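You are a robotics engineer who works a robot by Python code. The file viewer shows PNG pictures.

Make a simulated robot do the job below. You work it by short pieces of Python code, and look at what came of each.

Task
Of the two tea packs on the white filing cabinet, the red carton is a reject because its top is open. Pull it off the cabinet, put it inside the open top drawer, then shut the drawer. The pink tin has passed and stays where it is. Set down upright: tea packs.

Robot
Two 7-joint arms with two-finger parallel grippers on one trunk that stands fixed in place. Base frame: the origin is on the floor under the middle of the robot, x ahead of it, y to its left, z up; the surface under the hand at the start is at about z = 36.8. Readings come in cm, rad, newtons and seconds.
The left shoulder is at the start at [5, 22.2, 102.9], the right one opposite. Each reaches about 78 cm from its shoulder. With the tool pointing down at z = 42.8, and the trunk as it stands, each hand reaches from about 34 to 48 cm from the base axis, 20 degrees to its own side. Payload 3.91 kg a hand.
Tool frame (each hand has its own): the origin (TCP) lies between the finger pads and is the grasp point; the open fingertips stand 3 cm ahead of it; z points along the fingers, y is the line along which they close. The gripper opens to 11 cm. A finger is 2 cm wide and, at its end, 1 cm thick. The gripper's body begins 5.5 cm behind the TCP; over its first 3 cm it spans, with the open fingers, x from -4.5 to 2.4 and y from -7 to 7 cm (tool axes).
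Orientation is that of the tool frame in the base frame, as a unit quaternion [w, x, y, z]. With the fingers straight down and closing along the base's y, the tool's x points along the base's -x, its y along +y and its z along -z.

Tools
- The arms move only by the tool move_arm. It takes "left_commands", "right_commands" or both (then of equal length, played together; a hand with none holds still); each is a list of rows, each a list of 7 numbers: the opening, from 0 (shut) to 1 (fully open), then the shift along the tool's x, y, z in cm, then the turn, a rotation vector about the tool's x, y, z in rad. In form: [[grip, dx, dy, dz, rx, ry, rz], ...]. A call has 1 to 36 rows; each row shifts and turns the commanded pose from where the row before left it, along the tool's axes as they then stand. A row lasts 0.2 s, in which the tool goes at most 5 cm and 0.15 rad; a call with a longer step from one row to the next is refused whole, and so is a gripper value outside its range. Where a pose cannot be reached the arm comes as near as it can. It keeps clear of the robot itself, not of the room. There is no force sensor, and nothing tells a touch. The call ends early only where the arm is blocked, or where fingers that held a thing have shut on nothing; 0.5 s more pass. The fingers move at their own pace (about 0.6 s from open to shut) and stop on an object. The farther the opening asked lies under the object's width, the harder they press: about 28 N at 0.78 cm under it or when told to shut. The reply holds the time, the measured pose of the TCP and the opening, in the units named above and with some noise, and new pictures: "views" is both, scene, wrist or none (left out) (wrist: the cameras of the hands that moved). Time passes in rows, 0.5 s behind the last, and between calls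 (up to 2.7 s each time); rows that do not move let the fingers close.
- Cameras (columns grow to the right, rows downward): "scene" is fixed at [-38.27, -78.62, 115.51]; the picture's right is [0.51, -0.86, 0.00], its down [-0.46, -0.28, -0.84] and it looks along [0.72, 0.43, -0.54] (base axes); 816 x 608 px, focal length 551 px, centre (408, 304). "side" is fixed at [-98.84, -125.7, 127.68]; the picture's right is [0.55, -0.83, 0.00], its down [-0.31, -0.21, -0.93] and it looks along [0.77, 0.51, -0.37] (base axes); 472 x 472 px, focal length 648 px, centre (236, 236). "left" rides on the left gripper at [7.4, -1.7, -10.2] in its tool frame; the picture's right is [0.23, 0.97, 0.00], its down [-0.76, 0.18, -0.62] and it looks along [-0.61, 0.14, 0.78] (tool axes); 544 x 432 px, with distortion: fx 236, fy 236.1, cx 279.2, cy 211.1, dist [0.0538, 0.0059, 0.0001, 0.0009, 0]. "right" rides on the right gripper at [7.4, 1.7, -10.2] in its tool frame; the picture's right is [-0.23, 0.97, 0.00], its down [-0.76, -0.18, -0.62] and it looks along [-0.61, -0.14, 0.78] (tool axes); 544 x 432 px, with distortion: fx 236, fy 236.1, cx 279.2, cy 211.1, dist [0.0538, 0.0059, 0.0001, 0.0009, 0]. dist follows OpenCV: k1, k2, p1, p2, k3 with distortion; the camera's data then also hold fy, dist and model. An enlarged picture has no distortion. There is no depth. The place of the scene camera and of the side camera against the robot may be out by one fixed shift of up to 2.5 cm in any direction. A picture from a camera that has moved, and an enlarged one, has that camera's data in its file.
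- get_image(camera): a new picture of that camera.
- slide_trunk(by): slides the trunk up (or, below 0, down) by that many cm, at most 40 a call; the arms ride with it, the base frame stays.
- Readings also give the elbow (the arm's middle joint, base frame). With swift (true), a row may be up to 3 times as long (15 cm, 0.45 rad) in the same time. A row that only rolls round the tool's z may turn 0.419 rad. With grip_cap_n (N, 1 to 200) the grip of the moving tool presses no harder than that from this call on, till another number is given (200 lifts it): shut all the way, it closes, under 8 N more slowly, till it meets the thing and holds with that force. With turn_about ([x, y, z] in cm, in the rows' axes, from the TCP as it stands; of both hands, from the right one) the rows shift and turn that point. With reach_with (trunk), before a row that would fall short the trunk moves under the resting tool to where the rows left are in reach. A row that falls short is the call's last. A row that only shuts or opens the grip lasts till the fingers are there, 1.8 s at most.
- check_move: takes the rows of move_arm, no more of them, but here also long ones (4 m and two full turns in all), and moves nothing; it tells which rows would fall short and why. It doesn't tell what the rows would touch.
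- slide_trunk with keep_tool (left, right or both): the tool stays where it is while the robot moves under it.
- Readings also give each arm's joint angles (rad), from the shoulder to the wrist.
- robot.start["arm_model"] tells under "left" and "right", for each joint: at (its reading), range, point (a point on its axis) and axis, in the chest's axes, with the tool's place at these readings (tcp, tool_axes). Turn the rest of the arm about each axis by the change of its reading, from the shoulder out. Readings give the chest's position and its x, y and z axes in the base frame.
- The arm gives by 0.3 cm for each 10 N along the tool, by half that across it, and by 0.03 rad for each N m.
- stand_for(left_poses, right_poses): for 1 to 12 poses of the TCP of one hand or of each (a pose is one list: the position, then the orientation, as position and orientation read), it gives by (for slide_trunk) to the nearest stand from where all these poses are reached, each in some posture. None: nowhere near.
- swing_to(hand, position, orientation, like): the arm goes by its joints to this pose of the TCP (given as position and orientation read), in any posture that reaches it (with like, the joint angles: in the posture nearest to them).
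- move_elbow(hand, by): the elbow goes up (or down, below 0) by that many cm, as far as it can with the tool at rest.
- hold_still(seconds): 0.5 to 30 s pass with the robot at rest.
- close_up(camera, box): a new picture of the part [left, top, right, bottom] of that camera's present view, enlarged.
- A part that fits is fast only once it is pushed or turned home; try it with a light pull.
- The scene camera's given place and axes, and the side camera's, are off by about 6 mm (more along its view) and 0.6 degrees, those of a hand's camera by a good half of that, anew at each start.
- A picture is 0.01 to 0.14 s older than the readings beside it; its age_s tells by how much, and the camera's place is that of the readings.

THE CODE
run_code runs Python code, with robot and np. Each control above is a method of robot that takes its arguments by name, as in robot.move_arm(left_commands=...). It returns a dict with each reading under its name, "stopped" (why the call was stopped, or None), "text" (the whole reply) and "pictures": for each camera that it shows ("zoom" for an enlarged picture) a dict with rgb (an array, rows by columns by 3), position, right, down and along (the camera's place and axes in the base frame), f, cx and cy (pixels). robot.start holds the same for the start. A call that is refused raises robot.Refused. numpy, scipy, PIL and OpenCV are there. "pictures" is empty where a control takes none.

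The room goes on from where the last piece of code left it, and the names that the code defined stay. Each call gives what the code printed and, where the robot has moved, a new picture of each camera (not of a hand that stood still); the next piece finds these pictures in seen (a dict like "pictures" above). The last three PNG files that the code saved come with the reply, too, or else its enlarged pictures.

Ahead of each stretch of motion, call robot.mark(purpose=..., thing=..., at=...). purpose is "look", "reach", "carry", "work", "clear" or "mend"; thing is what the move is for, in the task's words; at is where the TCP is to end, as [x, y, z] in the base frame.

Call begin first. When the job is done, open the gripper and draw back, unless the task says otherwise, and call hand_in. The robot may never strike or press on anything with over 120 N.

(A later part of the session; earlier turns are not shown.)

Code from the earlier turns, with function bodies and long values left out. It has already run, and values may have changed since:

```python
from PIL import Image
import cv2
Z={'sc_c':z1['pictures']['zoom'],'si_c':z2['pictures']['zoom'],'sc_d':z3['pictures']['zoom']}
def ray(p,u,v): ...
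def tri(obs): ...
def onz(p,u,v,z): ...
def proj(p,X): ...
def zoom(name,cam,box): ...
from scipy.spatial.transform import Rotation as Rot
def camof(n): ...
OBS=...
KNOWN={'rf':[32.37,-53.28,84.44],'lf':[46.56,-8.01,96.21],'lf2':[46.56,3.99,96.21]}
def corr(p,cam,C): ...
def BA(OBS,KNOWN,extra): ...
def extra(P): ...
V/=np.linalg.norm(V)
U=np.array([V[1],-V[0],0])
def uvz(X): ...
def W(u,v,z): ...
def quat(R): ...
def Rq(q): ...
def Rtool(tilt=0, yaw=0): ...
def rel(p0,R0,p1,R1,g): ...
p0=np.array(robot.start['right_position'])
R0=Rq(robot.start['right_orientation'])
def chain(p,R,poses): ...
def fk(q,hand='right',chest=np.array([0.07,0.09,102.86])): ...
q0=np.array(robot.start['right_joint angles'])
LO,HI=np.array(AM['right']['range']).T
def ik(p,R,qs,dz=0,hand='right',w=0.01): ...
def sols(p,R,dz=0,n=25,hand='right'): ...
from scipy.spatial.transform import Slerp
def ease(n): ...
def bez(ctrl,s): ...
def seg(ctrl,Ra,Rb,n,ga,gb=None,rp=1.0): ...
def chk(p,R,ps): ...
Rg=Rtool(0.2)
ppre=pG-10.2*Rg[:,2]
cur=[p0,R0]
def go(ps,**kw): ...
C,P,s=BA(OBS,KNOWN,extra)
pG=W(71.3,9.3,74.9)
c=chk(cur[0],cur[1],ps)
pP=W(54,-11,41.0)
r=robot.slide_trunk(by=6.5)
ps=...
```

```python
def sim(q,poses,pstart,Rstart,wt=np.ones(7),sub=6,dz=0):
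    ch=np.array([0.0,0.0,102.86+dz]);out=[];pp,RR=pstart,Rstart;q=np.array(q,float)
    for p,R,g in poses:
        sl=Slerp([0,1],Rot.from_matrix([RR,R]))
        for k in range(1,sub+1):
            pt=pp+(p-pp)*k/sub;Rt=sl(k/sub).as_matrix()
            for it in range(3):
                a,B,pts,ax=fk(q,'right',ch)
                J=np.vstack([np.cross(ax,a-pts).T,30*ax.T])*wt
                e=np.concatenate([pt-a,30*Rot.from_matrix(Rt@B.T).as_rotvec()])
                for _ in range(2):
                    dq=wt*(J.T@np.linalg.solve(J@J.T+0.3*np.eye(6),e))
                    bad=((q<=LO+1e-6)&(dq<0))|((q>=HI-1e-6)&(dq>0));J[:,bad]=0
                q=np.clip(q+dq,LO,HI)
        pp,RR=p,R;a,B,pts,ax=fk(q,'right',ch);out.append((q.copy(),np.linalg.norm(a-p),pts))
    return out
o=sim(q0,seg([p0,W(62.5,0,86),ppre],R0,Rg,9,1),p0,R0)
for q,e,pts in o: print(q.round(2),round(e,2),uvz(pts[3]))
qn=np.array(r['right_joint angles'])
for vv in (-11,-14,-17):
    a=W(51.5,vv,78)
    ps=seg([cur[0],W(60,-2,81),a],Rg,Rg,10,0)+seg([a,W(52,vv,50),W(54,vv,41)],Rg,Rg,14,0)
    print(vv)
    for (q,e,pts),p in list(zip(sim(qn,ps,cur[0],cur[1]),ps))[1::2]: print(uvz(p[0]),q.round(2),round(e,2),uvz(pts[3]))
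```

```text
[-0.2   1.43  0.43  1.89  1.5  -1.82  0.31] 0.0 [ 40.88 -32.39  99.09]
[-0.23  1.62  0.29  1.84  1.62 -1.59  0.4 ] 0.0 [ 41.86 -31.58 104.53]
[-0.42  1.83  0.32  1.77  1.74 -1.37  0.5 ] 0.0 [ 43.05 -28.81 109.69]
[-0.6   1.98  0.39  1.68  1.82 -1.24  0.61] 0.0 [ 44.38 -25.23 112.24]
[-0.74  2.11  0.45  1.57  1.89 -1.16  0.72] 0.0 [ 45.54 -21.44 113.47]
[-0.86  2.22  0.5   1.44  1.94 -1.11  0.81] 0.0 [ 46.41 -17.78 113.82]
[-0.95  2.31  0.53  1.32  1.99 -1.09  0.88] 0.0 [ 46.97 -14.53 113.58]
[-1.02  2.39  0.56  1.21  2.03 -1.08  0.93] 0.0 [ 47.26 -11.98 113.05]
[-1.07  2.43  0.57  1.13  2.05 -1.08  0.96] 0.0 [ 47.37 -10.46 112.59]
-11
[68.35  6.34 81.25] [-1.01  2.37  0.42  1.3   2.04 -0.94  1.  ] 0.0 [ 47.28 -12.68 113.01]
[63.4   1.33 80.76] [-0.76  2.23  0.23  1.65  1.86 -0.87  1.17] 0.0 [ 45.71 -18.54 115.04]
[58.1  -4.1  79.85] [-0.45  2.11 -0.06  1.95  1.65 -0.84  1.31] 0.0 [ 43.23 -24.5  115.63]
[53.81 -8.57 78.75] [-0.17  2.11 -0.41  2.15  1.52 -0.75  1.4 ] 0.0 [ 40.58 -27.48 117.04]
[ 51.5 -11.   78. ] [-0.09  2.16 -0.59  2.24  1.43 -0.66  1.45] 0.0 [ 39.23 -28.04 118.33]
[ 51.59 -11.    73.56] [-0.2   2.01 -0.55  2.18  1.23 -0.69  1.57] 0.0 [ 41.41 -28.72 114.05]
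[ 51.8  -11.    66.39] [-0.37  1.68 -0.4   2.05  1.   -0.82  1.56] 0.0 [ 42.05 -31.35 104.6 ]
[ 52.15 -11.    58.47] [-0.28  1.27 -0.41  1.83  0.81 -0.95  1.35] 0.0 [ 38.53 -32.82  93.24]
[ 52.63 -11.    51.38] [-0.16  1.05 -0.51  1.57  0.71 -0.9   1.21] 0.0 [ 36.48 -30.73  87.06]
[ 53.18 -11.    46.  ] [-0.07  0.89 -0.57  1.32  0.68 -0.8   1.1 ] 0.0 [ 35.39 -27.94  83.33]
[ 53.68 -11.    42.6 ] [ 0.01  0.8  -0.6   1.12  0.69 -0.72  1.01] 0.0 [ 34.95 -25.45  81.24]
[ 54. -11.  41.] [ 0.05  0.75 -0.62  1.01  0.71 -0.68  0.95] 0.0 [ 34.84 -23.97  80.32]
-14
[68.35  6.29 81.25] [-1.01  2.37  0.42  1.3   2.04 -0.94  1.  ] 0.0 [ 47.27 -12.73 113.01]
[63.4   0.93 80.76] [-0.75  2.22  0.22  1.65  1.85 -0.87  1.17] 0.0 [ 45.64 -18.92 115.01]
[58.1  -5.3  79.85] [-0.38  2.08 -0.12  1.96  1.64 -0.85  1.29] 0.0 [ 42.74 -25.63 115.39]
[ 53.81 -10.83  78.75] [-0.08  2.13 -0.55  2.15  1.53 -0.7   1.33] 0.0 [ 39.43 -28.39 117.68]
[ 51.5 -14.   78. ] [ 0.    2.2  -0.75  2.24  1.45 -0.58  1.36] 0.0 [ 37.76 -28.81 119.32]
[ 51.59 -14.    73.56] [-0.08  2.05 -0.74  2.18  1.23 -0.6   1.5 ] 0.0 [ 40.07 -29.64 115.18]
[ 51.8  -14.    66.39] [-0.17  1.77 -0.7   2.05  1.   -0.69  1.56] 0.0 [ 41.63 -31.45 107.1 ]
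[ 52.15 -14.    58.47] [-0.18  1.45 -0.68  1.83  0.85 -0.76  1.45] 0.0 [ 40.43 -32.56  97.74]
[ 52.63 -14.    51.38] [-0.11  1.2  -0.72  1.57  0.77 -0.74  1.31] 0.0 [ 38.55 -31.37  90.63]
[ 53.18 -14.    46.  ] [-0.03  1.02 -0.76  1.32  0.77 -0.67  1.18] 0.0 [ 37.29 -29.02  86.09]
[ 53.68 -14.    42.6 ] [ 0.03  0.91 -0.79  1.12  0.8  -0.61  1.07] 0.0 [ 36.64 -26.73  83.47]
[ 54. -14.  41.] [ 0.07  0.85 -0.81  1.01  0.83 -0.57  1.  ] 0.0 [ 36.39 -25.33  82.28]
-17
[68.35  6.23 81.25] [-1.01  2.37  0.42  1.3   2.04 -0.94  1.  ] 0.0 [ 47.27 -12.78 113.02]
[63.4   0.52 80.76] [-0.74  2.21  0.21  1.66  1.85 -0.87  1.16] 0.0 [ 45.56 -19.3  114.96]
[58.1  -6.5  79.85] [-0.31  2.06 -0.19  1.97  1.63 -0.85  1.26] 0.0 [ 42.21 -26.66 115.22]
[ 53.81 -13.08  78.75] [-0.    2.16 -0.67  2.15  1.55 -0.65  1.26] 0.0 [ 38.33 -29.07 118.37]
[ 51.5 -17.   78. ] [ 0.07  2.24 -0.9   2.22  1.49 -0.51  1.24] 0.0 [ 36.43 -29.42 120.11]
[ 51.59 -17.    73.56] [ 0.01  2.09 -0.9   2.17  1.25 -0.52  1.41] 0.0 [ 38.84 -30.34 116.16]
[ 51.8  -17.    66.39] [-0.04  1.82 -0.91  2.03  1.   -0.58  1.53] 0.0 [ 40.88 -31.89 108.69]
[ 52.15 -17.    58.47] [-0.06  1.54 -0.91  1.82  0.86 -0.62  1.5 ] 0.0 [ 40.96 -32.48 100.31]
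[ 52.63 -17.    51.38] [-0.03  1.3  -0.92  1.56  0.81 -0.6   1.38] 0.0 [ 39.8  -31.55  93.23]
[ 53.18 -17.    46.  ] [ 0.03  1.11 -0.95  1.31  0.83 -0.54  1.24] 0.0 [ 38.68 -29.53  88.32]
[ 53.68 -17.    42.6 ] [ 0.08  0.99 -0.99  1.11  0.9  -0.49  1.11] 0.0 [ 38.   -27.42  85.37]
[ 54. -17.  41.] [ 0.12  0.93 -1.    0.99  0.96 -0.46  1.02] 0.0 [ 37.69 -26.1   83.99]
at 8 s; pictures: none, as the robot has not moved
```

```python
def arc(ctrl,Ra,Rb,n,ga,gb=None):
    gb=ga if gb is None else gb
    ss=np.linspace(0,1,400);pts=np.array([bez(ctrl,s) for s in ss]);L=np.r_[0,np.cumsum(np.linalg.norm(np.diff(pts,axis=0),axis=1))]
    sl=Slerp([0,1],Rot.from_matrix([Ra,Rb]))
    return [(bez(ctrl,np.interp(min(e,1)*L[-1],L,ss)),sl(min(e,1)).as_matrix(),float(ga+(gb-ga)*min(e,1))) for e in ease(n)]
pP=W(53.5,-14.5,41.0)
a=W(52.3,-14.5,54)
ps=arc([cur[0],W(58,-6,82),W(50,-16,86),W(51,-14.5,76),a],Rg,Rg,19,0)
ps2=seg([a,pP],Rg,Rg,7,0)
for (q,e,pts),p in list(zip(sim(qn,ps+ps2,cur[0],cur[1]),ps+ps2)): print(uvz(p[0]),q.round(2),round(e,2),uvz(pts[3]))
c=chk(cur[0],cur[1],ps+ps2);print(c)
ok=all(uvz(p[0])[0]<53.5 or p[0][2]>77.5 for p in ps);print(ok)
if ok and c.startswith('every'):
    robot.mark(purpose='carry',thing='red carton',at=[float(x) for x in pP])
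    r=go(ps)
```

```text
[70.53  8.41 81.44] [-1.11  2.44  0.49  1.11  2.12 -0.98  0.91] 0.0 [ 47.66  -9.92 111.59]
[69.39  7.1  81.51] [-1.05  2.4   0.45  1.22  2.08 -0.96  0.96] 0.0 [ 47.43 -11.58 112.55]
[67.92  5.4  81.63] [-0.96  2.35  0.39  1.34  2.03 -0.93  1.01] 0.0 [ 47.03 -13.65 113.58]
[66.18  3.36 81.79] [-0.86  2.29  0.32  1.48  1.96 -0.91  1.07] 0.0 [ 46.4  -16.08 114.54]
[64.2   1.05 81.98] [-0.74  2.23  0.23  1.62  1.89 -0.9   1.12] 0.0 [ 45.52 -18.85 115.29]
[62.03 -1.51 82.17] [-0.59  2.16  0.12  1.75  1.81 -0.91  1.17] 0.0 [ 44.33 -21.94 115.71]
[59.71 -4.25 82.27] [-0.39  2.1  -0.04  1.89  1.73 -0.92  1.21] 0.0 [ 42.77 -25.17 115.81]
[57.3  -7.12 82.1 ] [-0.17  2.08 -0.27  2.01  1.67 -0.9   1.23] 0.0 [ 40.8  -27.83 116.31]
[ 54.9  -10.01  81.24] [-0.01  2.12 -0.5   2.12  1.62 -0.81  1.25] 0.0 [ 38.83 -29.14 117.65]
[ 52.94 -12.43  78.99] [ 0.03  2.15 -0.67  2.19  1.52 -0.69  1.3 ] 0.0 [ 38.14 -29.51 118.12]
[ 51.94 -13.76  75.53] [-0.02  2.09 -0.74  2.2   1.33 -0.63  1.42] 0.0 [ 39.16 -29.8  116.4 ]
[ 51.62 -14.29  71.83] [-0.06  1.97 -0.77  2.15  1.16 -0.63  1.51] 0.0 [ 40.42 -30.51 113.15]
[ 51.6  -14.49  68.24] [-0.1   1.84 -0.77  2.09  1.04 -0.66  1.55] 0.0 [ 41.21 -31.28 109.4 ]
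[ 51.7  -14.54  64.89] [-0.13  1.72 -0.76  2.01  0.96 -0.69  1.55] 0.0 [ 41.45 -31.92 105.64]
[ 51.84 -14.54  61.84] [-0.14  1.6  -0.75  1.93  0.9  -0.71  1.52] 0.0 [ 41.23 -32.34 102.14]
[ 51.99 -14.52  59.16] [-0.14  1.5  -0.75  1.85  0.86 -0.73  1.49] 0.0 [ 40.8  -32.48  99.13]
[ 52.13 -14.51  56.91] [-0.13  1.41 -0.75  1.78  0.83 -0.73  1.45] 0.0 [ 40.32 -32.39  96.73]
[ 52.23 -14.5   55.17] [-0.11  1.35 -0.76  1.72  0.81 -0.73  1.42] 0.0 [ 39.92 -32.19  94.95]
[ 52.3 -14.5  54. ] [-0.11  1.31 -0.77  1.68  0.8  -0.72  1.4 ] 0.0 [ 39.63 -31.99  93.8 ]
[ 52.4  -14.5   52.94] [-0.1   1.28 -0.77  1.63  0.79 -0.72  1.38] 0.0 [ 39.38 -31.76  92.78]
[ 52.57 -14.5   51.08] [-0.08  1.21 -0.78  1.56  0.78 -0.7   1.34] 0.0 [ 38.93 -31.24  91.06]
[ 52.78 -14.5   48.75] [-0.05  1.14 -0.8   1.46  0.77 -0.68  1.29] 0.0 [ 38.38 -30.4   89.  ]
[ 53.02 -14.5   46.25] [-0.01  1.06 -0.82  1.34  0.78 -0.65  1.22] 0.0 [ 37.82 -29.24  86.91]
[ 53.23 -14.5   43.92] [ 0.02  0.98 -0.84  1.21  0.79 -0.61  1.16] 0.0 [ 37.31 -27.89  85.05]
[ 53.4  -14.5   42.06] [ 0.06  0.91 -0.86  1.1   0.81 -0.57  1.09] 0.0 [ 36.92 -26.58  83.62]
[ 53.5 -14.5  41. ] [ 0.08  0.88 -0.87  1.03  0.83 -0.55  1.05] 0.0 [ 36.7  -25.73  82.81]
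every row is in reach
True
time: 12.0
left_position: [46.58, -1.46, 99.27]
left_orientation: [0.0, 0.0, 1.0, 0.001]
left_gripper_width: 11.01
left_joint angles: [1.827, 0.103, -1.417, 1.225, -1.386, 1.822, -1.977]
left_elbow: [33.7, 23.25, 110.72]
right_position: [26.74, -47.01, 53.82]
right_orientation: [0.092, 0.379, 0.92, -0.039]
right_gripper_width: 6.52
right_joint angles: [-0.084, 1.312, -0.798, 1.681, 0.78, -0.723, 1.419]
right_elbow: [5.43, -50.38, 93.77]
right joints allow a turn about the tool's z of: [2.967, -4.538]
trunk travel left (down, up): [-27.1, 21.2]
chest position: [-0.01, 0.02, 102.87]
chest axes: [[1.0, 0.0, -0.0001], [0.0, 1.0, 0.0002], [0.0001, -0.0002, 1.0]]
cmd [ 52.3 -14.5  54. ] meas [ 52.12 -14.42  53.82] rot err [ 0.002 -0.    -0.002] elbow [ 39.41 -31.85  93.77]
at 12 s; pictures: scene, right, side
```

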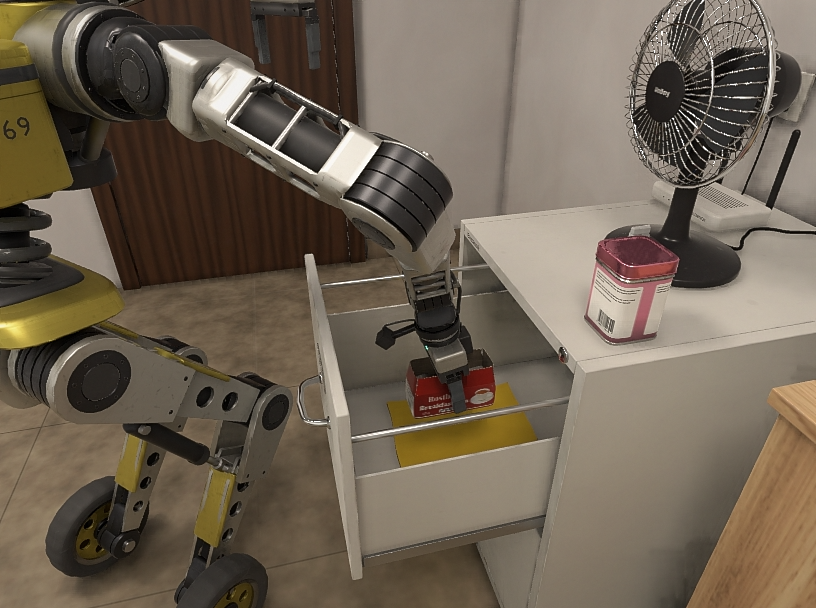

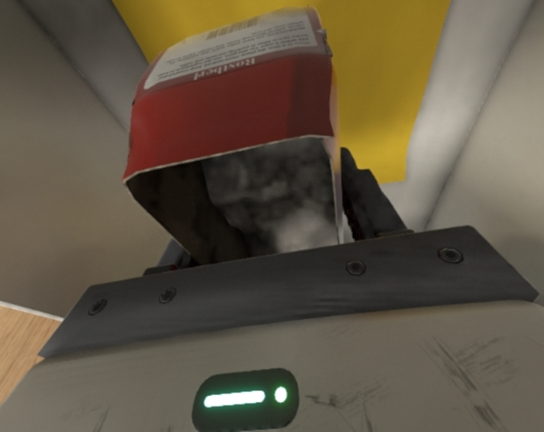

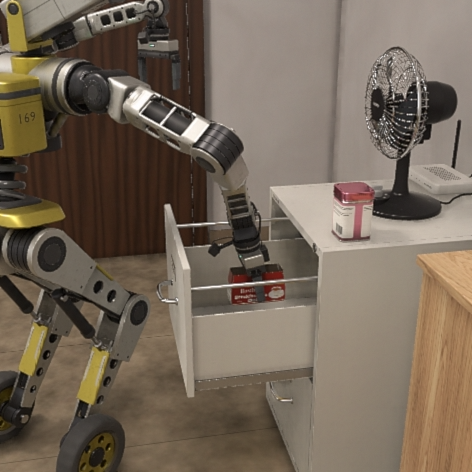

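```python
z=zoom('r_e','right',[340,120,470,230])
zoom('sc_e','scene',[370,340,560,480])
print(proj(corr(z,'right',C),P['clothFB']))
print(proj(corr(Z['sc_e'],'scene',C),[P['clothFB'],P['clothFF']]))
```

```text
[[271.036 230.444]]
[[590.195 186.474]
 [ 72.227 267.476]]
at 12 s; pictures: r_e.png, sc_e.png
```

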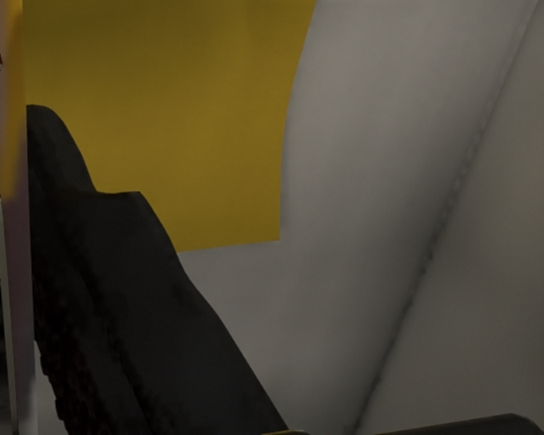

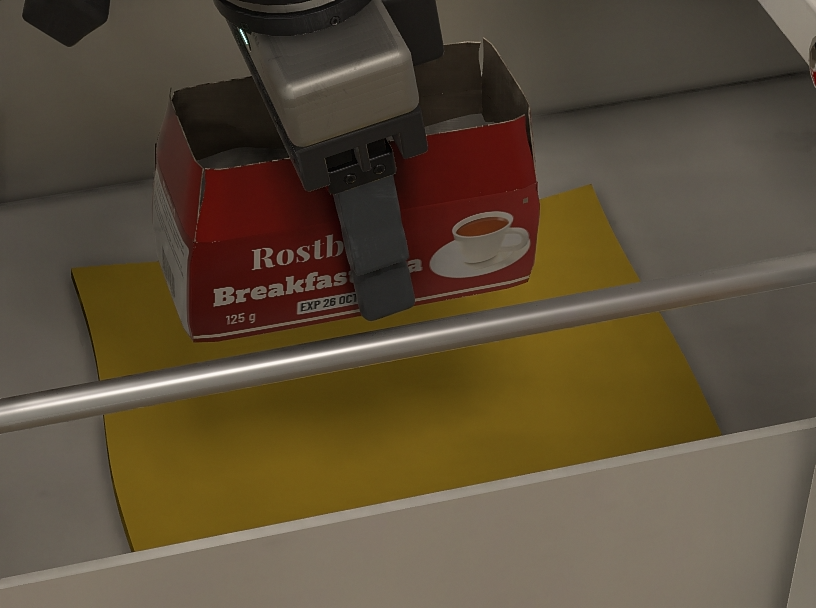

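```python
OBS['clothFB']=[('sc_e',591,185),('r_a',286,157),('l_a',179,51),('r_e',280,240),('r_b',27,21)]
OBS['clothFF']=[('sc_e',72,268),('r_a',360,50)]
d_=np.array(r['right_position'])-np.array([56.96,-43.7,74.87])
OBS['b2NL']=[('sc_e',191,342)];KNOWN['b2NL']=list(P['botNL']+d_)
OBS['b2NR']=[('sc_e',529,281)];KNOWN['b2NR']=list(P['botNR']+d_)
def extra2(P):
    e=extra(P);e[6]=0;e[7]=0;return e
C2,P2,s=BA(OBS,KNOWN,extra2)
print(s.cost,C2)
for n in ['farc','botNL','clothFB','clothFF','dFO','dNO','dNB','hN','hF']: print(n,uvz(P2[n]))
# floor / far wall junction: intersect the planes from two views in the (v,z) plane
def vzline(p,u,v):
    o,d=ray(p,u,v);return np.array([o@V,o[2]]),np.array([d@V,d[2]])
for pa in [(20,200),(700,88)]:
  for pb in [(420,272),(350,432),(520,30)]:
    o1,d1=vzline(corr(Z['sc_e'],'scene',C2),*pa);o2,d2=vzline(corr(Z['r_e'],'right',C2),*pb)
    t=np.linalg.solve(np.stack([d1,-d2],1),o2-o1);print((o1+t[0]*d1).round(2))
```

```text
13.349278072552668 (array([ 0.916,  0.912, -1.178]), {'scene': (array([0.287, 0.111, 1.239]), array([ 0.004, -0.004, -0.001])), 'side': (array([-0.328, -0.119, -0.222]), array([-0.002, -0.   , -0.002])), 'right': (array([-0.019,  0.281,  0.107]), array([-0.004,  0.   ,  0.001])), 'left': (array([-0.11 , -0.098, -0.358]), array([-0.   , -0.004, -0.002]))})
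farc [62.19 11.24 71.02]
botNL [64.82  6.75 71.05]
clothFB [70.79  1.06 37.56]
clothFF [44.84  1.25 37.7 ]
dFO [32.2   9.33 68.34]
dNO [ 32.17 -32.89  68.34]
dNB [ 32.16 -32.89  35.76]
hN [ 32.03 -16.92  52.47]
hF [32.11 -6.19 52.46]
[ 7.13 37.22]
[ 6.7  37.59]
[ 6.98 37.35]
[ 7.07 37.3 ]
[ 6.64 37.67]
[ 6.92 37.43]
at 12 s; pictures: none, as the robot has not moved
```

```python
held1=seen['right']['rgb'].copy()
pP=W(53.8,-14.5,41.45)
ps=seg([cur[0],pP+[0,0,0.4]],Rg,Rg,7,0)+[(pP,Rg,0)]
c=chk(cur[0],cur[1],ps);print(c)
if c.startswith('every'):
    robot.mark(purpose='carry',thing='red carton',at=[float(x) for x in pP])
    r=go(ps)
    zoom('sc_f','scene',[370,340,560,480])
```

```text
every row is in reach
time: 14.0
left_position: [46.58, -1.45, 99.27]
left_orientation: [0.0, 0.0, 1.0, 0.001]
left_gripper_width: 11.01
left_joint angles: [1.827, 0.103, -1.417, 1.223, -1.386, 1.822, -1.977]
left_elbow: [33.7, 23.25, 110.72]
right_position: [27.79, -48.16, 41.52]
right_orientation: [0.092, 0.379, 0.92, -0.039]
right_gripper_width: 6.52
right_joint angles: [0.075, 0.895, -0.869, 1.058, 0.827, -0.555, 1.07]
right_elbow: [7.81, -44.55, 83.44]
right joints allow a turn about the tool's z of: [4.189, -5.76]
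trunk travel left (down, up): [-27.1, 21.2]
chest position: [-0.02, 0.02, 102.87]
chest axes: [[1.0, 0.0, -0.0001], [0.0, 1.0, 0.0001], [0.0001, -0.0001, 1.0]]
cmd [ 53.8  -14.5   41.45] meas [ 53.68 -14.49  41.52] rot err [ 0.002 -0.    -0.002] elbow [ 36.98 -26.04  83.44]
at 14 s; pictures: scene, right, side, sc_f.png
```

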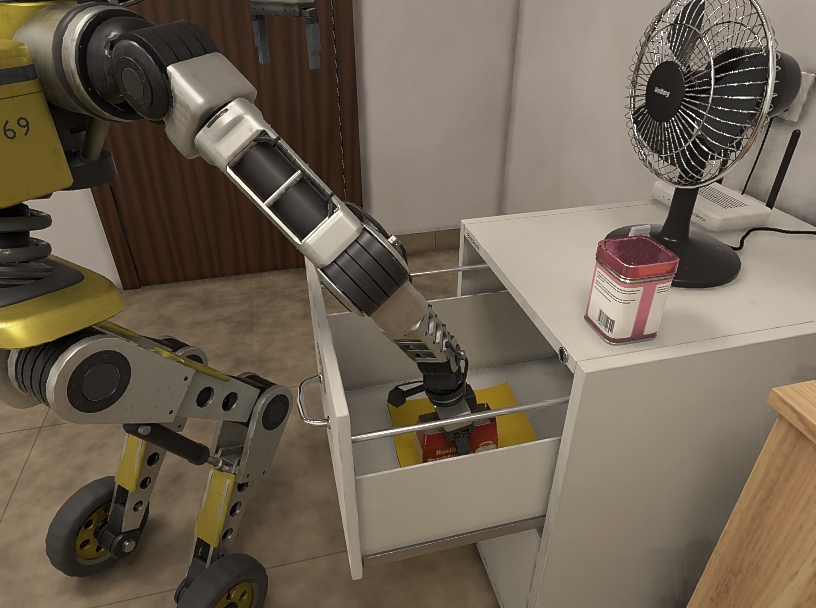

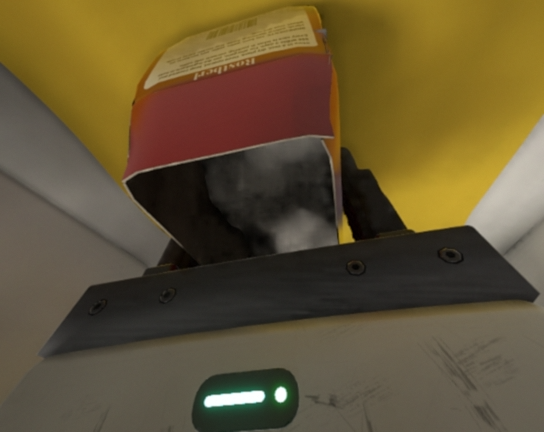

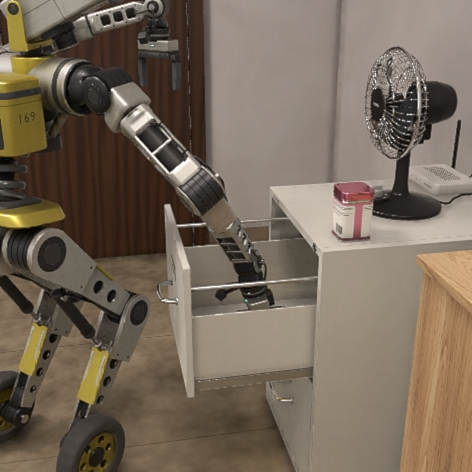

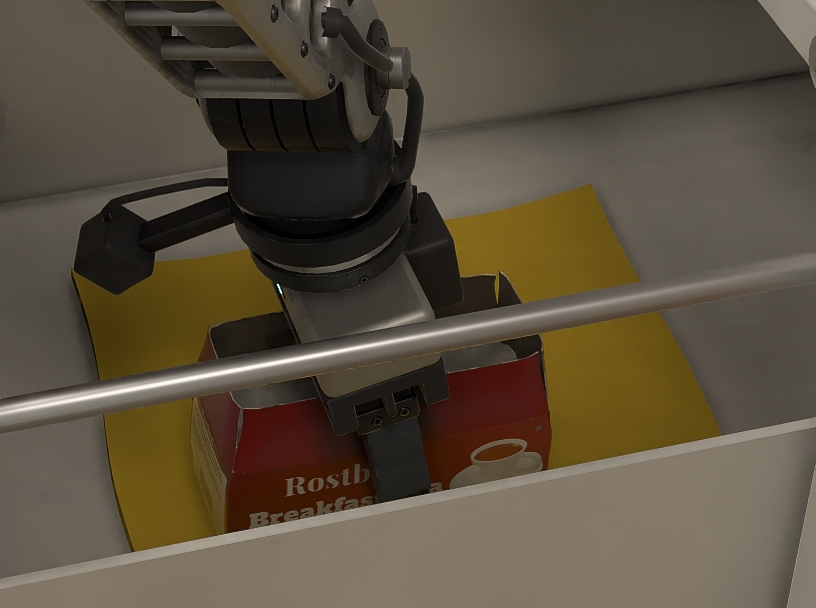

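```python
def edges(im): 
    g=cv2.GaussianBlur(im.astype(np.float32),(0,0),1.0);return np.sqrt((cv2.Sobel(g,cv2.CV_32F,1,0)**2+cv2.Sobel(g,cv2.CV_32F,0,1)**2).sum(2))
for box in [(115,125,340,200),(150,20,320,85),(335,245,470,285)]:
    l,t,rr,b=box
    print(cv2.phaseCorrelate(edges(held1)[t:b,l:rr].astype(np.float64),edges(seen['right']['rgb'])[t:b,l:rr].astype(np.float64)))
from scipy.interpolate import CubicSpline
def spl(way,n):
    # way: (u,v,z,tilt,grip)
    w=np.array(way,float);L=np.r_[0,np.cumsum(np.linalg.norm(np.diff(w[:,:3],axis=0),axis=1))]
    cs=CubicSpline(L,w[:,:3],bc_type='natural')
    return [(W(*cs(min(e,1)*L[-1])),Rtool(np.interp(e*L[-1],L,w[:,3])),float(np.interp(e*L[-1],L,w[:,4]))) for e in ease(n)]
qn=np.array(r['right_joint angles'])
for dz in (12,16):
    st=cur[0]+[0,0,dz]
    ps=spl([(53.8,-14.5,41.45+dz,.2,.9),(49.5,-15.5,69,.22,.6),(41,-17,76,.28,.2),(32,-18.5,75.5,.38,0),(27.2,-19,70.5,.46,0),(27.5,-19,66.2,.5,0)],16)
    ps+=seg([ps[-1][0],W(59.9,-19,66.2)],Rtool(.5),Rtool(.5),12,0)
    print(dz)
    for (q,e,pts),p in list(zip(sim(qn,ps,st,cur[1],dz=dz),ps)): print(uvz(p[0]),q.round(2),round(e,2),'elb',pts[3].round(0),uvz(pts[3]).round(0),'wr',pts[5].round(0))
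zoom('si_low','side',[230,370,330,470]);zoom('sc_fr','scene',[270,240,400,460])
```

```text
((0.530253303662974, 0.6371674662473055), 0.860263635337996)
((0.07327374401349118, 0.05916549208679811), 0.79004469324276)
((0.5421946973461331, 0.3512863701388049), 0.825856590018695)
12
[ 53.63 -14.56  54.74] [ 0.05  0.94 -0.86  1.13  0.82 -0.58  1.11] 0.0 elb [  7. -45.  96.] [ 37. -27.  96.] wr [ 25. -45.  73.]
[ 53.36 -14.64  56.73] [ 0.01  1.01 -0.84  1.25  0.79 -0.61  1.18] 0.0 elb [  7. -47.  98.] [ 38. -28.  98.] wr [ 25. -45.  75.]
[ 52.95 -14.76  59.28] [-0.03  1.1  -0.82  1.39  0.76 -0.65  1.27] 0.0 elb [  6. -48. 100.] [ 38. -30. 100.] wr [ 24. -45.  78.]
[ 52.3  -14.93  62.26] [-0.09  1.2  -0.79  1.54  0.74 -0.68  1.36] 0.0 elb [  5. -49. 103.] [ 39. -31. 103.] wr [ 24. -45.  81.]
[ 51.26 -15.16  65.5 ] [-0.15  1.32 -0.77  1.7   0.72 -0.7   1.48] 0.0 elb [  5. -51. 106.] [ 39. -32. 106.] wr [ 23. -44.  84.]
[ 49.63 -15.48  68.79] [-0.22  1.45 -0.76  1.86  0.67 -0.7   1.63] 0.0 elb [  5. -52. 110.] [ 40. -33. 110.] wr [ 21. -43.  87.]
[ 47.22 -15.91  71.92] [-0.28  1.6  -0.78  2.04  0.54 -0.69  1.87] 0.0 elb [  6. -52. 114.] [ 41. -32. 114.] wr [ 19. -41.  90.]
[ 44.09 -16.45  74.51] [-0.3   1.72 -0.86  2.21  0.35 -0.72  2.13] 0.0 elb [  7. -52. 117.] [ 42. -32. 117.] wr [ 16. -39.  93.]
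[ 40.46 -17.1   76.17] [-0.3   1.77 -0.97  2.35  0.14 -0.81  2.33] 0.0 elb [  7. -52. 119.] [ 42. -31. 119.] wr [ 13. -37.  94.]
[ 36.62 -17.78  76.63] [-0.34  1.73 -1.08  2.44 -0.08 -0.97  2.46] 0.0 elb [  7. -52. 117.] [ 41. -32. 117.] wr [  9. -34.  95.]
[ 32.92 -18.37  75.89] [-0.4   1.61 -1.15  2.47 -0.26 -1.15  2.51] 0.0 elb [  5. -52. 114.] [ 41. -33. 114.] wr [  5. -31.  94.]
[ 29.75 -18.76  74.12] [-0.45  1.45 -1.21  2.42 -0.41 -1.28  2.5 ] 0.0 elb [  3. -52. 110.] [ 39. -34. 110.] wr [  2. -29.  92.]
[ 27.7  -18.96  71.8 ] [-0.48  1.31 -1.24  2.33 -0.5  -1.34  2.49] 0.0 elb [  1. -50. 106.] [ 36. -35. 106.] wr [  0. -27.  89.]
[ 27.07 -19.01  69.46] [-0.47  1.22 -1.25  2.23 -0.54 -1.35  2.49] 0.0 elb [  0. -50. 104.] [ 35. -35. 104.] wr [ -0. -27.  86.]
[ 27.25 -19.01  67.5 ] [-0.46  1.17 -1.24  2.15 -0.55 -1.33  2.49] 0.0 elb [ -0. -49. 102.] [ 34. -35. 102.] wr [ -0. -26.  84.]
[ 27.5 -19.   66.2] [-0.45  1.13 -1.24  2.1  -0.55 -1.31  2.49] 0.0 elb [ -1. -48. 102.] [ 34. -35. 102.] wr [ -0. -26.  83.]
[ 28.76 -19.    66.2 ] [-0.43  1.16 -1.23  2.1  -0.53 -1.28  2.49] 0.0 elb [ -0. -49. 102.] [ 34. -35. 102.] wr [  1. -27.  83.]
[ 30.8 -19.   66.2] [-0.41  1.2  -1.21  2.09 -0.48 -1.23  2.49] 0.0 elb [  1. -49. 103.] [ 35. -34. 103.] wr [  2. -29.  83.]
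[ 33.47 -19.    66.2 ] [-0.38  1.25 -1.18  2.08 -0.43 -1.17  2.48] 0.0 elb [  2. -50. 104.] [ 36. -34. 104.] wr [  4. -31.  83.]
[ 36.62 -19.    66.2 ] [-0.34  1.3  -1.15  2.05 -0.36 -1.08  2.46] 0.0 elb [  3. -50. 106.] [ 37. -34. 106.] wr [  6. -33.  83.]
[ 40.08 -19.    66.2 ] [-0.29  1.35 -1.12  2.01 -0.29 -0.99  2.43] 0.0 elb [  3. -51. 107.] [ 38. -34. 107.] wr [  9. -35.  83.]
[ 43.7 -19.   66.2] [-0.24  1.38 -1.09  1.95 -0.21 -0.89  2.39] 0.0 elb [  4. -51. 108.] [ 39. -33. 108.] wr [ 11. -38.  83.]
[ 47.32 -19.    66.2 ] [-0.19  1.4  -1.07  1.88 -0.12 -0.8   2.32] 0.0 elb [  5. -51. 108.] [ 40. -33. 108.] wr [ 14. -40.  83.]
[ 50.78 -19.    66.2 ] [-0.13  1.41 -1.05  1.79 -0.02 -0.71  2.22] 0.0 elb [  5. -51. 108.] [ 40. -33. 108.] wr [ 16. -43.  83.]
[ 53.93 -19.    66.2 ] [-0.07  1.4  -1.04  1.71  0.08 -0.64  2.11] 0.0 elb [  6. -51. 108.] [ 40. -32. 108.] wr [ 18. -45.  83.]
[ 56.6 -19.   66.2] [-0.02  1.38 -1.03  1.62  0.18 -0.58  2.  ] 0.0 elb [  6. -51. 108.] [ 40. -32. 108.] wr [ 20. -47.  83.]
[ 58.64 -19.    66.2 ] [ 0.03  1.37 -1.04  1.55  0.27 -0.54  1.89] 0.0 elb [  6. -51. 107.] [ 40. -32. 107.] wr [ 22. -48.  83.]
[ 59.9 -19.   66.2] [ 0.07  1.35 -1.05  1.51  0.33 -0.52  1.82] 0.0 elb [  7. -51. 107.] [ 41. -31. 107.] wr [ 23. -49.  83.]
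16
[ 53.51 -14.58  58.59] [ 0.05  0.94 -0.86  1.13  0.81 -0.57  1.11] 0.0 elb [  7. -45. 100.] [ 37. -27. 100.] wr [ 25. -45.  77.]
[ 53.04 -14.71  60.34] [ 0.01  1.   -0.84  1.24  0.77 -0.61  1.19] 0.0 elb [  6. -46. 102.] [ 37. -28. 102.] wr [ 24. -45.  79.]
[ 52.38 -14.88  62.59] [-0.04  1.08 -0.82  1.38  0.74 -0.64  1.28] 0.0 elb [  6. -48. 103.] [ 38. -30. 103.] wr [ 24. -45.  81.]
[ 51.44 -15.1   65.21] [-0.11  1.17 -0.79  1.53  0.7  -0.67  1.39] 0.0 elb [  5. -49. 106.] [ 38. -31. 106.] wr [ 23. -44.  84.]
[ 50.08 -15.39  68.03] [-0.18  1.28 -0.77  1.68  0.65 -0.69  1.51] 0.0 elb [  5. -50. 109.] [ 39. -32. 109.] wr [ 22. -43.  87.]
[ 48.13 -15.75  70.87] [-0.27  1.39 -0.74  1.85  0.56 -0.7   1.69] 0.0 elb [  5. -51. 112.] [ 39. -33. 112.] wr [ 20. -42.  89.]
[ 45.54 -16.2   73.45] [-0.36  1.51 -0.75  2.01  0.41 -0.72  1.92] 0.0 elb [  5. -52. 115.] [ 40. -33. 115.] wr [ 17. -40.  92.]
[ 42.42 -16.75  75.43] [-0.42  1.59 -0.79  2.15  0.23 -0.77  2.15] 0.0 elb [  6. -52. 118.] [ 41. -33. 118.] wr [ 15. -38.  94.]
[ 38.93 -17.37  76.5 ] [-0.47  1.61 -0.86  2.27  0.04 -0.88  2.33] 0.0 elb [  6. -52. 118.] [ 41. -33. 118.] wr [ 11. -36.  95.]
[ 35.35 -18.    76.51] [-0.53  1.54 -0.92  2.32 -0.15 -1.02  2.42] 0.0 elb [  5. -52. 116.] [ 40. -33. 116.] wr [  8. -33.  94.]
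[ 31.98 -18.5   75.49] [-0.58  1.42 -0.97  2.32 -0.3  -1.14  2.43] 0.0 elb [  3. -51. 113.] [ 38. -35. 113.] wr [  5. -31.  93.]
[ 29.18 -18.82  73.64] [-0.61  1.28 -1.01  2.26 -0.43 -1.22  2.42] 0.0 elb [ -0. -50. 110.] [ 35. -36. 110.] wr [  2. -29.  91.]
[ 27.5  -18.97  71.4 ] [-0.62  1.16 -1.04  2.16 -0.52 -1.24  2.41] 0.0 elb [ -2. -49. 107.] [ 33. -36. 107.] wr [  0. -27.  89.]
[ 27.07 -19.02  69.21] [-0.6   1.08 -1.05  2.07 -0.56 -1.23  2.41] 0.0 elb [ -3. -48. 106.] [ 32. -36. 106.] wr [ -0. -26.  86.]
[ 27.27 -19.01  67.4 ] [-0.58  1.03 -1.05  1.99 -0.58 -1.2   2.42] 0.0 elb [ -3. -47. 104.] [ 31. -36. 104.] wr [ -0. -26.  84.]
[ 27.5 -19.   66.2] [-0.57  1.   -1.05  1.93 -0.59 -1.18  2.42] 0.0 elb [ -4. -46. 104.] [ 30. -35. 104.] wr [ -0. -26.  83.]
[ 28.76 -19.    66.2 ] [-0.55  1.03 -1.04  1.93 -0.56 -1.16  2.42] 0.0 elb [ -3. -47. 104.] [ 31. -35. 104.] wr [  1. -27.  83.]
[ 30.8 -19.   66.2] [-0.53  1.06 -1.02  1.93 -0.52 -1.12  2.41] 0.0 elb [ -2. -47. 105.] [ 32. -35. 105.] wr [  2. -29.  83.]
[ 33.47 -19.    66.2 ] [-0.5   1.11 -1.    1.92 -0.46 -1.07  2.4 ] 0.0 elb [ -1. -48. 105.] [ 33. -35. 105.] wr [  4. -31.  83.]
[ 36.62 -19.    66.2 ] [-0.46  1.15 -0.97  1.89 -0.39 -1.    2.38] 0.0 elb [  0. -49. 106.] [ 34. -35. 106.] wr [  6. -33.  83.]
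[ 40.08 -19.    66.2 ] [-0.41  1.2  -0.95  1.85 -0.32 -0.92  2.34] 0.0 elb [  1. -49. 107.] [ 36. -34. 107.] wr [  9. -35.  83.]
[ 43.7 -19.   66.2] [-0.36  1.23 -0.93  1.79 -0.23 -0.83  2.29] 0.0 elb [  2. -50. 108.] [ 37. -34. 108.] wr [ 11. -38.  83.]
[ 47.32 -19.    66.2 ] [-0.29  1.25 -0.92  1.72 -0.15 -0.75  2.22] 0.0 elb [  3. -50. 108.] [ 37. -33. 108.] wr [ 14. -40.  83.]
[ 50.78 -19.    66.2 ] [-0.22  1.25 -0.92  1.64 -0.05 -0.67  2.14] 0.0 elb [  4. -50. 108.] [ 38. -33. 108.] wr [ 16. -43.  83.]
[ 53.93 -19.    66.2 ] [-0.15  1.25 -0.93  1.55  0.05 -0.6   2.03] 0.0 elb [  5. -50. 108.] [ 38. -32. 108.] wr [ 18. -45.  83.]
[ 56.6 -19.   66.2] [-0.07  1.23 -0.95  1.46  0.15 -0.54  1.92] 0.0 elb [  5. -50. 107.] [ 39. -31. 107.] wr [ 20. -47.  83.]
[ 58.64 -19.    66.2 ] [-0.01  1.22 -0.97  1.39  0.24 -0.5   1.83] 0.0 elb [  6. -50. 107.] [ 39. -31. 107.] wr [ 22. -48.  83.]
[ 59.9 -19.   66.2] [ 0.04  1.21 -0.99  1.34  0.3  -0.48  1.77] 0.0 elb [  7. -50. 107.] [ 40. -30. 107.] wr [ 23. -49.  83.]
at 14 s; pictures: si_low.png, sc_fr.png
```

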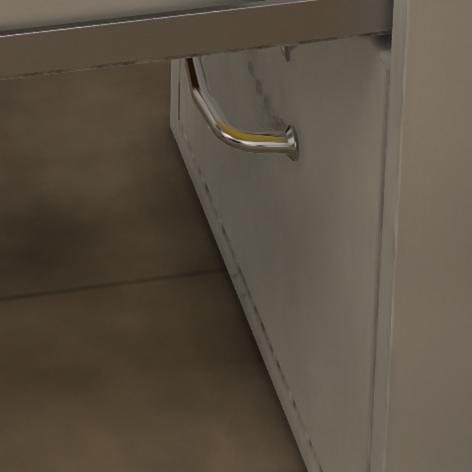

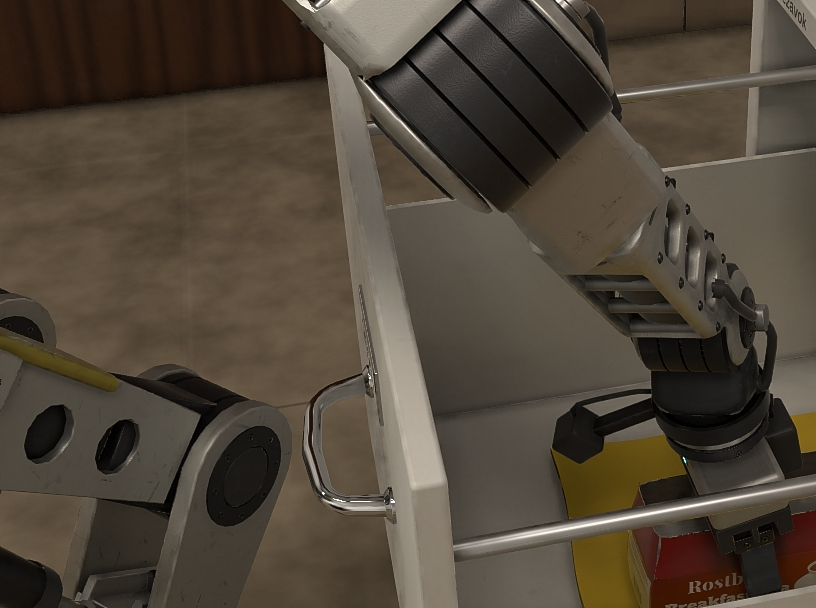

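```python
pP=cur[0]+[0,0,-0.3]
robot.mark(purpose='carry',thing='red carton',at=[float(x) for x in pP])
r=go([(pP,Rg,0),(pP,Rg,0.92)])
if r['stopped'] is None and r['right_gripper_width']>9.5:
    robot.mark(purpose='clear',thing='red carton',at=[float(x) for x in pP+[0,0,14]])
    r=robot.slide_trunk(by=14);print(r['text'])
    cur[0]=cur[0]+[0,0,14]
    print(uvz(cur[0]),uvz(r['right_position']))
    zoom('sc_h','scene',[370,340,560,480])
```

```text
time: 14.7
left_position: [46.57, -1.45, 99.27]
left_orientation: [0.0, 0.0, 1.0, 0.001]
left_gripper_width: 11.01
left_joint angles: [1.827, 0.103, -1.417, 1.225, -1.386, 1.822, -1.977]
left_elbow: [33.7, 23.25, 110.72]
right_position: [27.7, -48.2, 41.22]
right_orientation: [0.092, 0.379, 0.92, -0.039]
right_gripper_width: 10.11
right_joint angles: [0.08, 0.883, -0.871, 1.035, 0.833, -0.548, 1.054]
right_elbow: [7.89, -44.37, 83.06]
right joints allow a turn about the tool's z of: [4.189, -5.76]
trunk travel left (down, up): [-27.1, 21.2]
chest position: [-0.02, 0.03, 102.87]
chest axes: [[1.0, 0.0, 0.0], [0.0, 1.0, 0.0], [0.0, 0.0, 1.0]]
cmd [ 53.8  -14.5   41.15] meas [ 53.64 -14.59  41.22] rot err [ 0.002 -0.    -0.002] elbow [ 36.91 -25.86  83.06]
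time: 17.0
left_position: [46.5, -1.45, 113.18]
left_orientation: [0.0, 0.0, 1.0, 0.001]
left_gripper_width: 11.01
left_joint angles: [1.827, 0.105, -1.421, 1.227, -1.384, 1.819, -1.976]
left_elbow: [33.82, 23.35, 124.6]
right_position: [27.7, -48.04, 55.33]
right_orientation: [0.092, 0.379, 0.92, -0.039]
right_gripper_width: 10.11
right_joint angles: [0.087, 0.887, -0.885, 1.033, 0.838, -0.543, 1.061]
right_elbow: [7.76, -44.23, 96.93]
trunk travel left (down, up): [-41.1, 7.2]
chest position: [-0.01, -0.09, 117.06]
chest axes: [[1.0, 0.0, 0.0], [0.0, 1.0, 0.0], [0.0, 0.0, 1.0]]
[ 53.8  -14.5   55.15] [ 53.53 -14.47  55.33]
at 17 s; pictures: scene, right, left, side, sc_h.png
```

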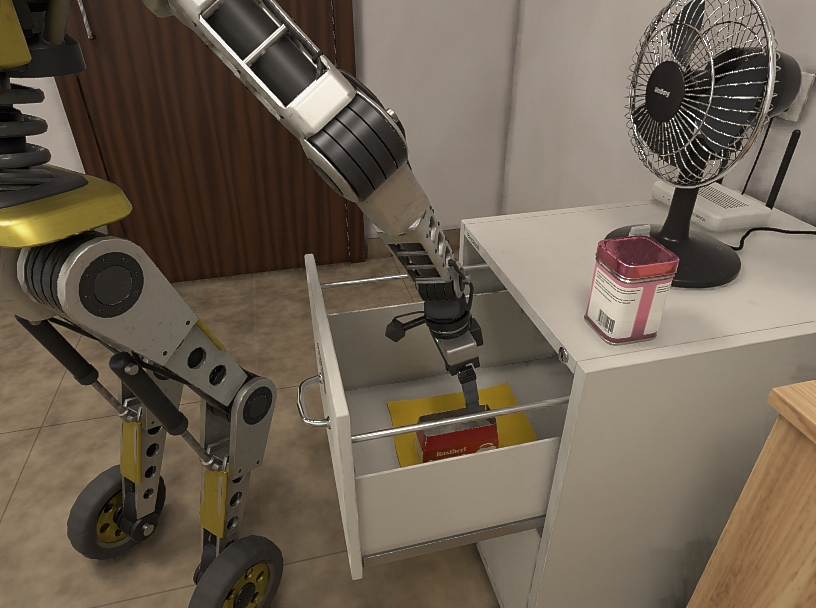

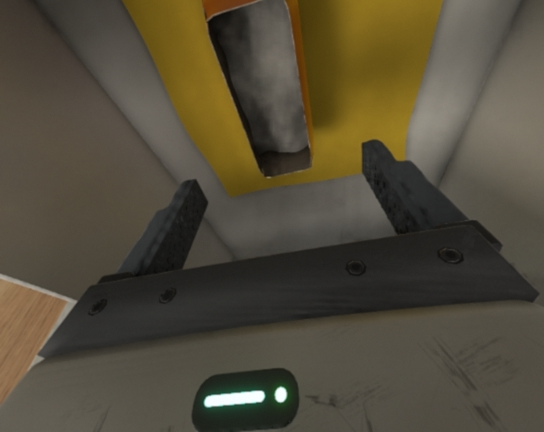

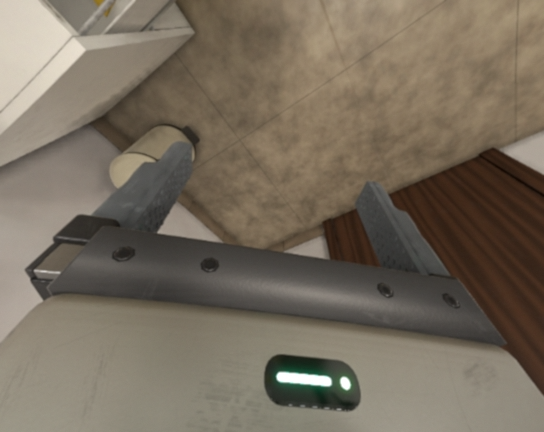

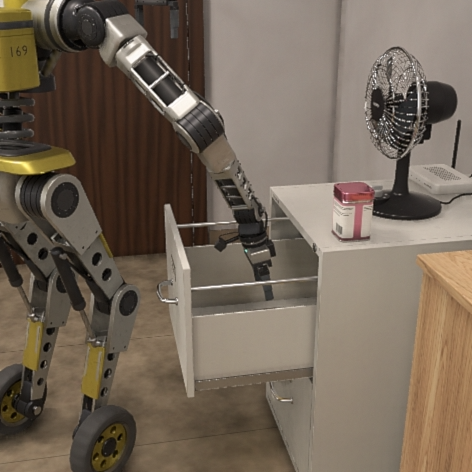

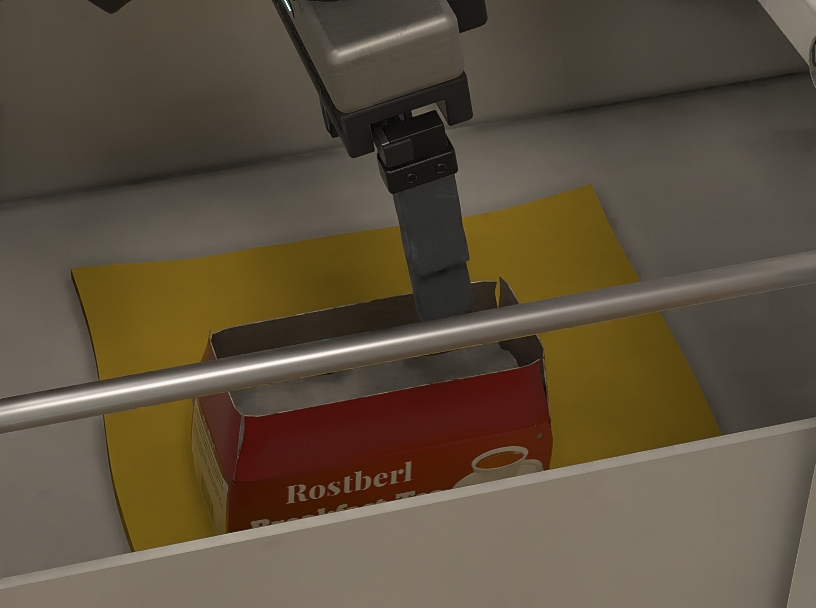

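```python
qn=np.array(r['right_joint angles'])
u0=uvz(cur[0])
Rp=Rtool(.5)
ps=spl([(*u0,.2,.92),(49.7,-15.5,69,.22,.6),(41,-16.8,76,.28,.2),(32,-18,75.7,.38,0),(27.4,-18.5,70.7,.46,0),(28.0,-18.5,66.2,.5,0)],17)
push=seg([ps[-1][0],W(59.5,-18.5,66.2)],Rp,Rp,20,0)
# clearance of fingertips and camera to the drawer front
def dist_front(X):
    u,v,z=X@U,X@V,X[2];return np.hypot(max(31.8-u,0,u-33.7),max(z-68.4,0))
for p,R,g in ps: print(uvz(p),round(min(dist_front(p+R@np.array([x,0,3])) for x in(-1,1)),1),round(dist_front(p+R@np.array([8.2,1.7,-11]))-2.2,1))
c=chk(cur[0],cur[1],ps+[push[-1]]);print(c)
print(tri([(corr(seen['scene'],'scene',C),130,210),(corr(seen['side'],'side',C),75,161)]))
if c.startswith('every'):
    robot.mark(purpose='reach',thing='top drawer',at=[float(x) for x in ps[-1][0]])
    r=go(ps)
```

```text
[ 53.62 -14.57  56.3 ] 19.5 7.5
[ 53.34 -14.67  58.05] 19.3 7.2
[ 52.92 -14.8   60.3 ] 18.9 6.8
[ 52.3  -14.97  62.92] 18.2 6.8
[ 51.34 -15.19  65.78] 17.3 7.5
[ 49.89 -15.47  68.7 ] 15.9 8.7
[ 47.77 -15.81  71.5 ] 13.8 10.2
[ 45.01 -16.23  73.92] 11.4 11.9
[ 41.77 -16.69  75.71] 8.9 13.5
[ 38.24 -17.19  76.64] 6.8 14.7
[ 34.72 -17.66  76.57] 5.1 15.7
[ 31.49 -18.06  75.44] 3.9 16.4
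[ 28.92 -18.34  73.49] 2.9 16.8
[ 27.54 -18.48  71.22] 2.1 16.6
[ 27.35 -18.52  69.09] 2.2 15.9
[ 27.68 -18.51  67.36] 1.8 15.0
[ 28.  -18.5  66.2] 1.5 14.4
every row is in reach
(array([  0.67, -14.08,  86.8 ]), [0.07, 0.07])
time: 20.8
left_position: [46.5, -1.54, 113.32]
left_orientation: [0.0, 0.0, 1.0, 0.001]
left_gripper_width: 11.01
left_joint angles: [1.829, 0.105, -1.421, 1.227, -1.384, 1.819, -1.976]
left_elbow: [33.46, 23.36, 124.83]
right_position: [6.71, -32.85, 66.28]
right_orientation: [0.228, 0.369, 0.896, -0.094]
right_gripper_width: 2.66
right_joint angles: [-0.508, 1.065, -1.126, 2.018, -0.552, -1.243, 2.435]
right_elbow: [-2.08, -47.12, 102.34]
right joints allow a turn about the tool's z of: [2.443, -5.934]
trunk travel left (down, up): [-41.1, 7.2]
chest position: [0.0, -0.09, 117.1]
chest axes: [[1.0, 0.0, -0.0002], [0.0, 1.0, 0.0001], [0.0002, -0.0001, 1.0]]
cmd [ 28.  -18.5  66.2] meas [ 27.94 -18.53  66.28] rot err [-0.001  0.002 -0.002] elbow [ 31.79 -34.84 102.34]
at 21 s; pictures: scene, right, side
```

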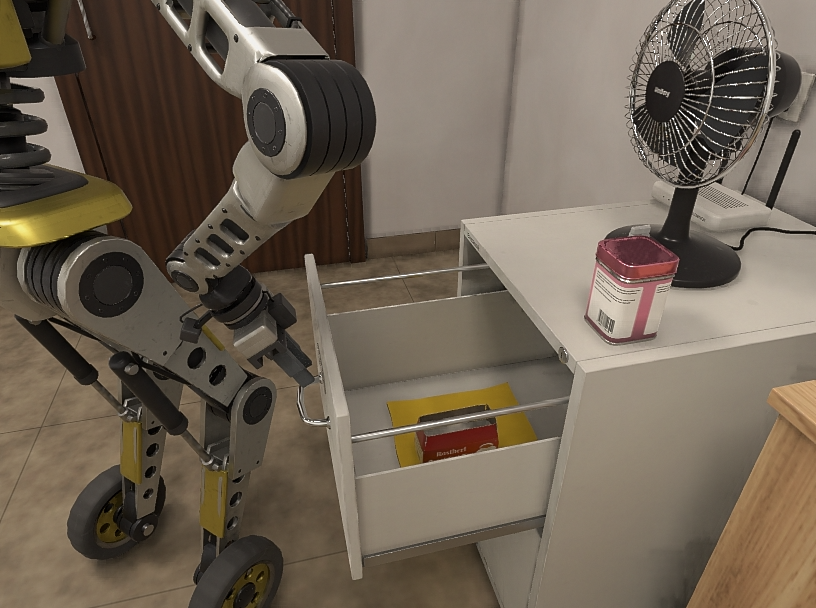

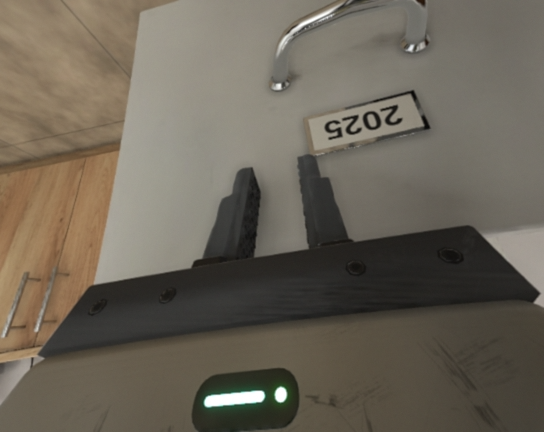

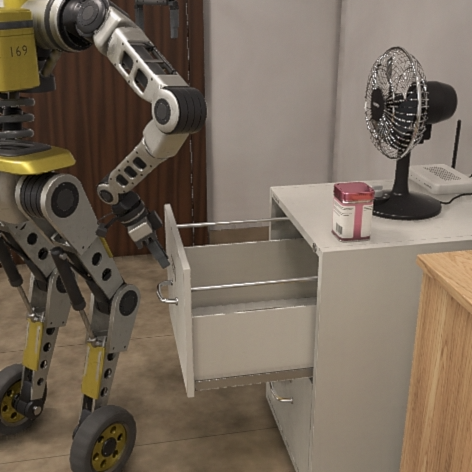

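```python
g=robot.get_image(camera='right');print(g['text']);Image.fromarray(g['pictures']['right']['rgb']).save('now.png')
z=zoom('r_f','right',[220,0,460,200])
print(proj(corr(z,'right',C),[P['hN'],P['hF']]))
```

```text
taken
[[154.99  147.41 ]
 [439.817  74.179]]
at 22 s; pictures: now.png, r_f.png
```

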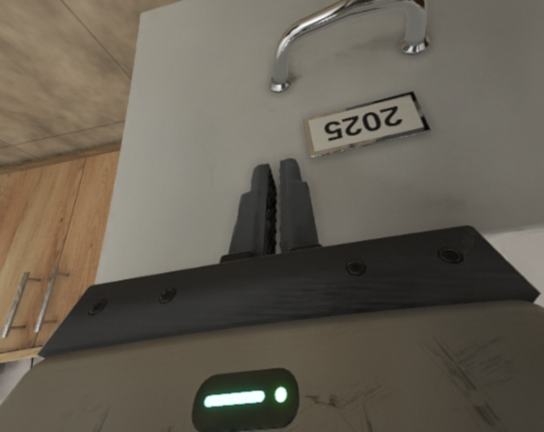

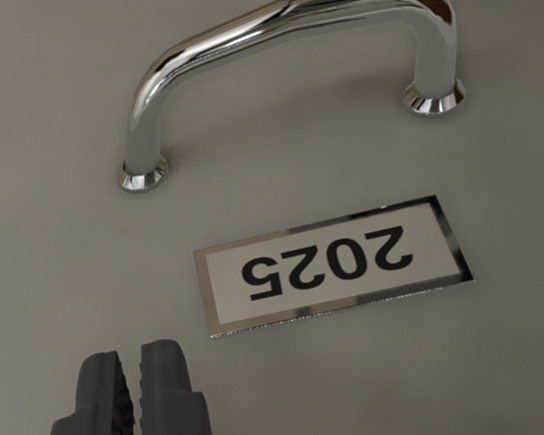

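```python
push=seg([cur[0],W(59.5,-18.5,66.2)],Rp,Rp,21,0)
c=chk(cur[0],cur[1],push);print(c)
if c.startswith('every'):
    robot.mark(purpose='work',thing='top drawer',at=[float(x) for x in W(60.1,-18.5,66.2)])
    r=go(push)
    zoom('sc_i','scene',[530,310,650,420]);zoom('sc_j','scene',[430,200,530,280]);zoom('r_g','right',[220,0,460,200])
```

```text
every row is in reach
time: 26.5
left_position: [46.48, -1.52, 113.33]
left_orientation: [0.0, 0.0, 1.0, 0.001]
left_gripper_width: 11.01
left_joint angles: [1.829, 0.105, -1.421, 1.227, -1.382, 1.819, -1.976]
left_elbow: [33.46, 23.36, 124.83]
right_position: [29.07, -55.04, 66.25]
right_orientation: [0.229, 0.369, 0.896, -0.094]
right_gripper_width: 0.0
right_joint angles: [-0.002, 1.271, -0.949, 1.452, 0.302, -0.534, 1.784]
right_elbow: [6.28, -50.2, 106.52]
right joints allow a turn about the tool's z of: [4.887, -5.585]
trunk travel left (down, up): [-41.1, 7.2]
chest position: [-0.01, -0.09, 117.09]
chest axes: [[1.0, 0.0, 0.0], [0.0, 1.0, 0.0], [0.0, 0.0, 1.0]]
cmd [ 59.5 -18.5  66.2] meas [ 59.44 -18.46  66.25] rot err [-0.002 -0.    -0.002] elbow [ 39.88 -31.12 106.52]
at 26 s; pictures: scene, right, side, sc_i.png, sc_j.png, r_g.png
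```

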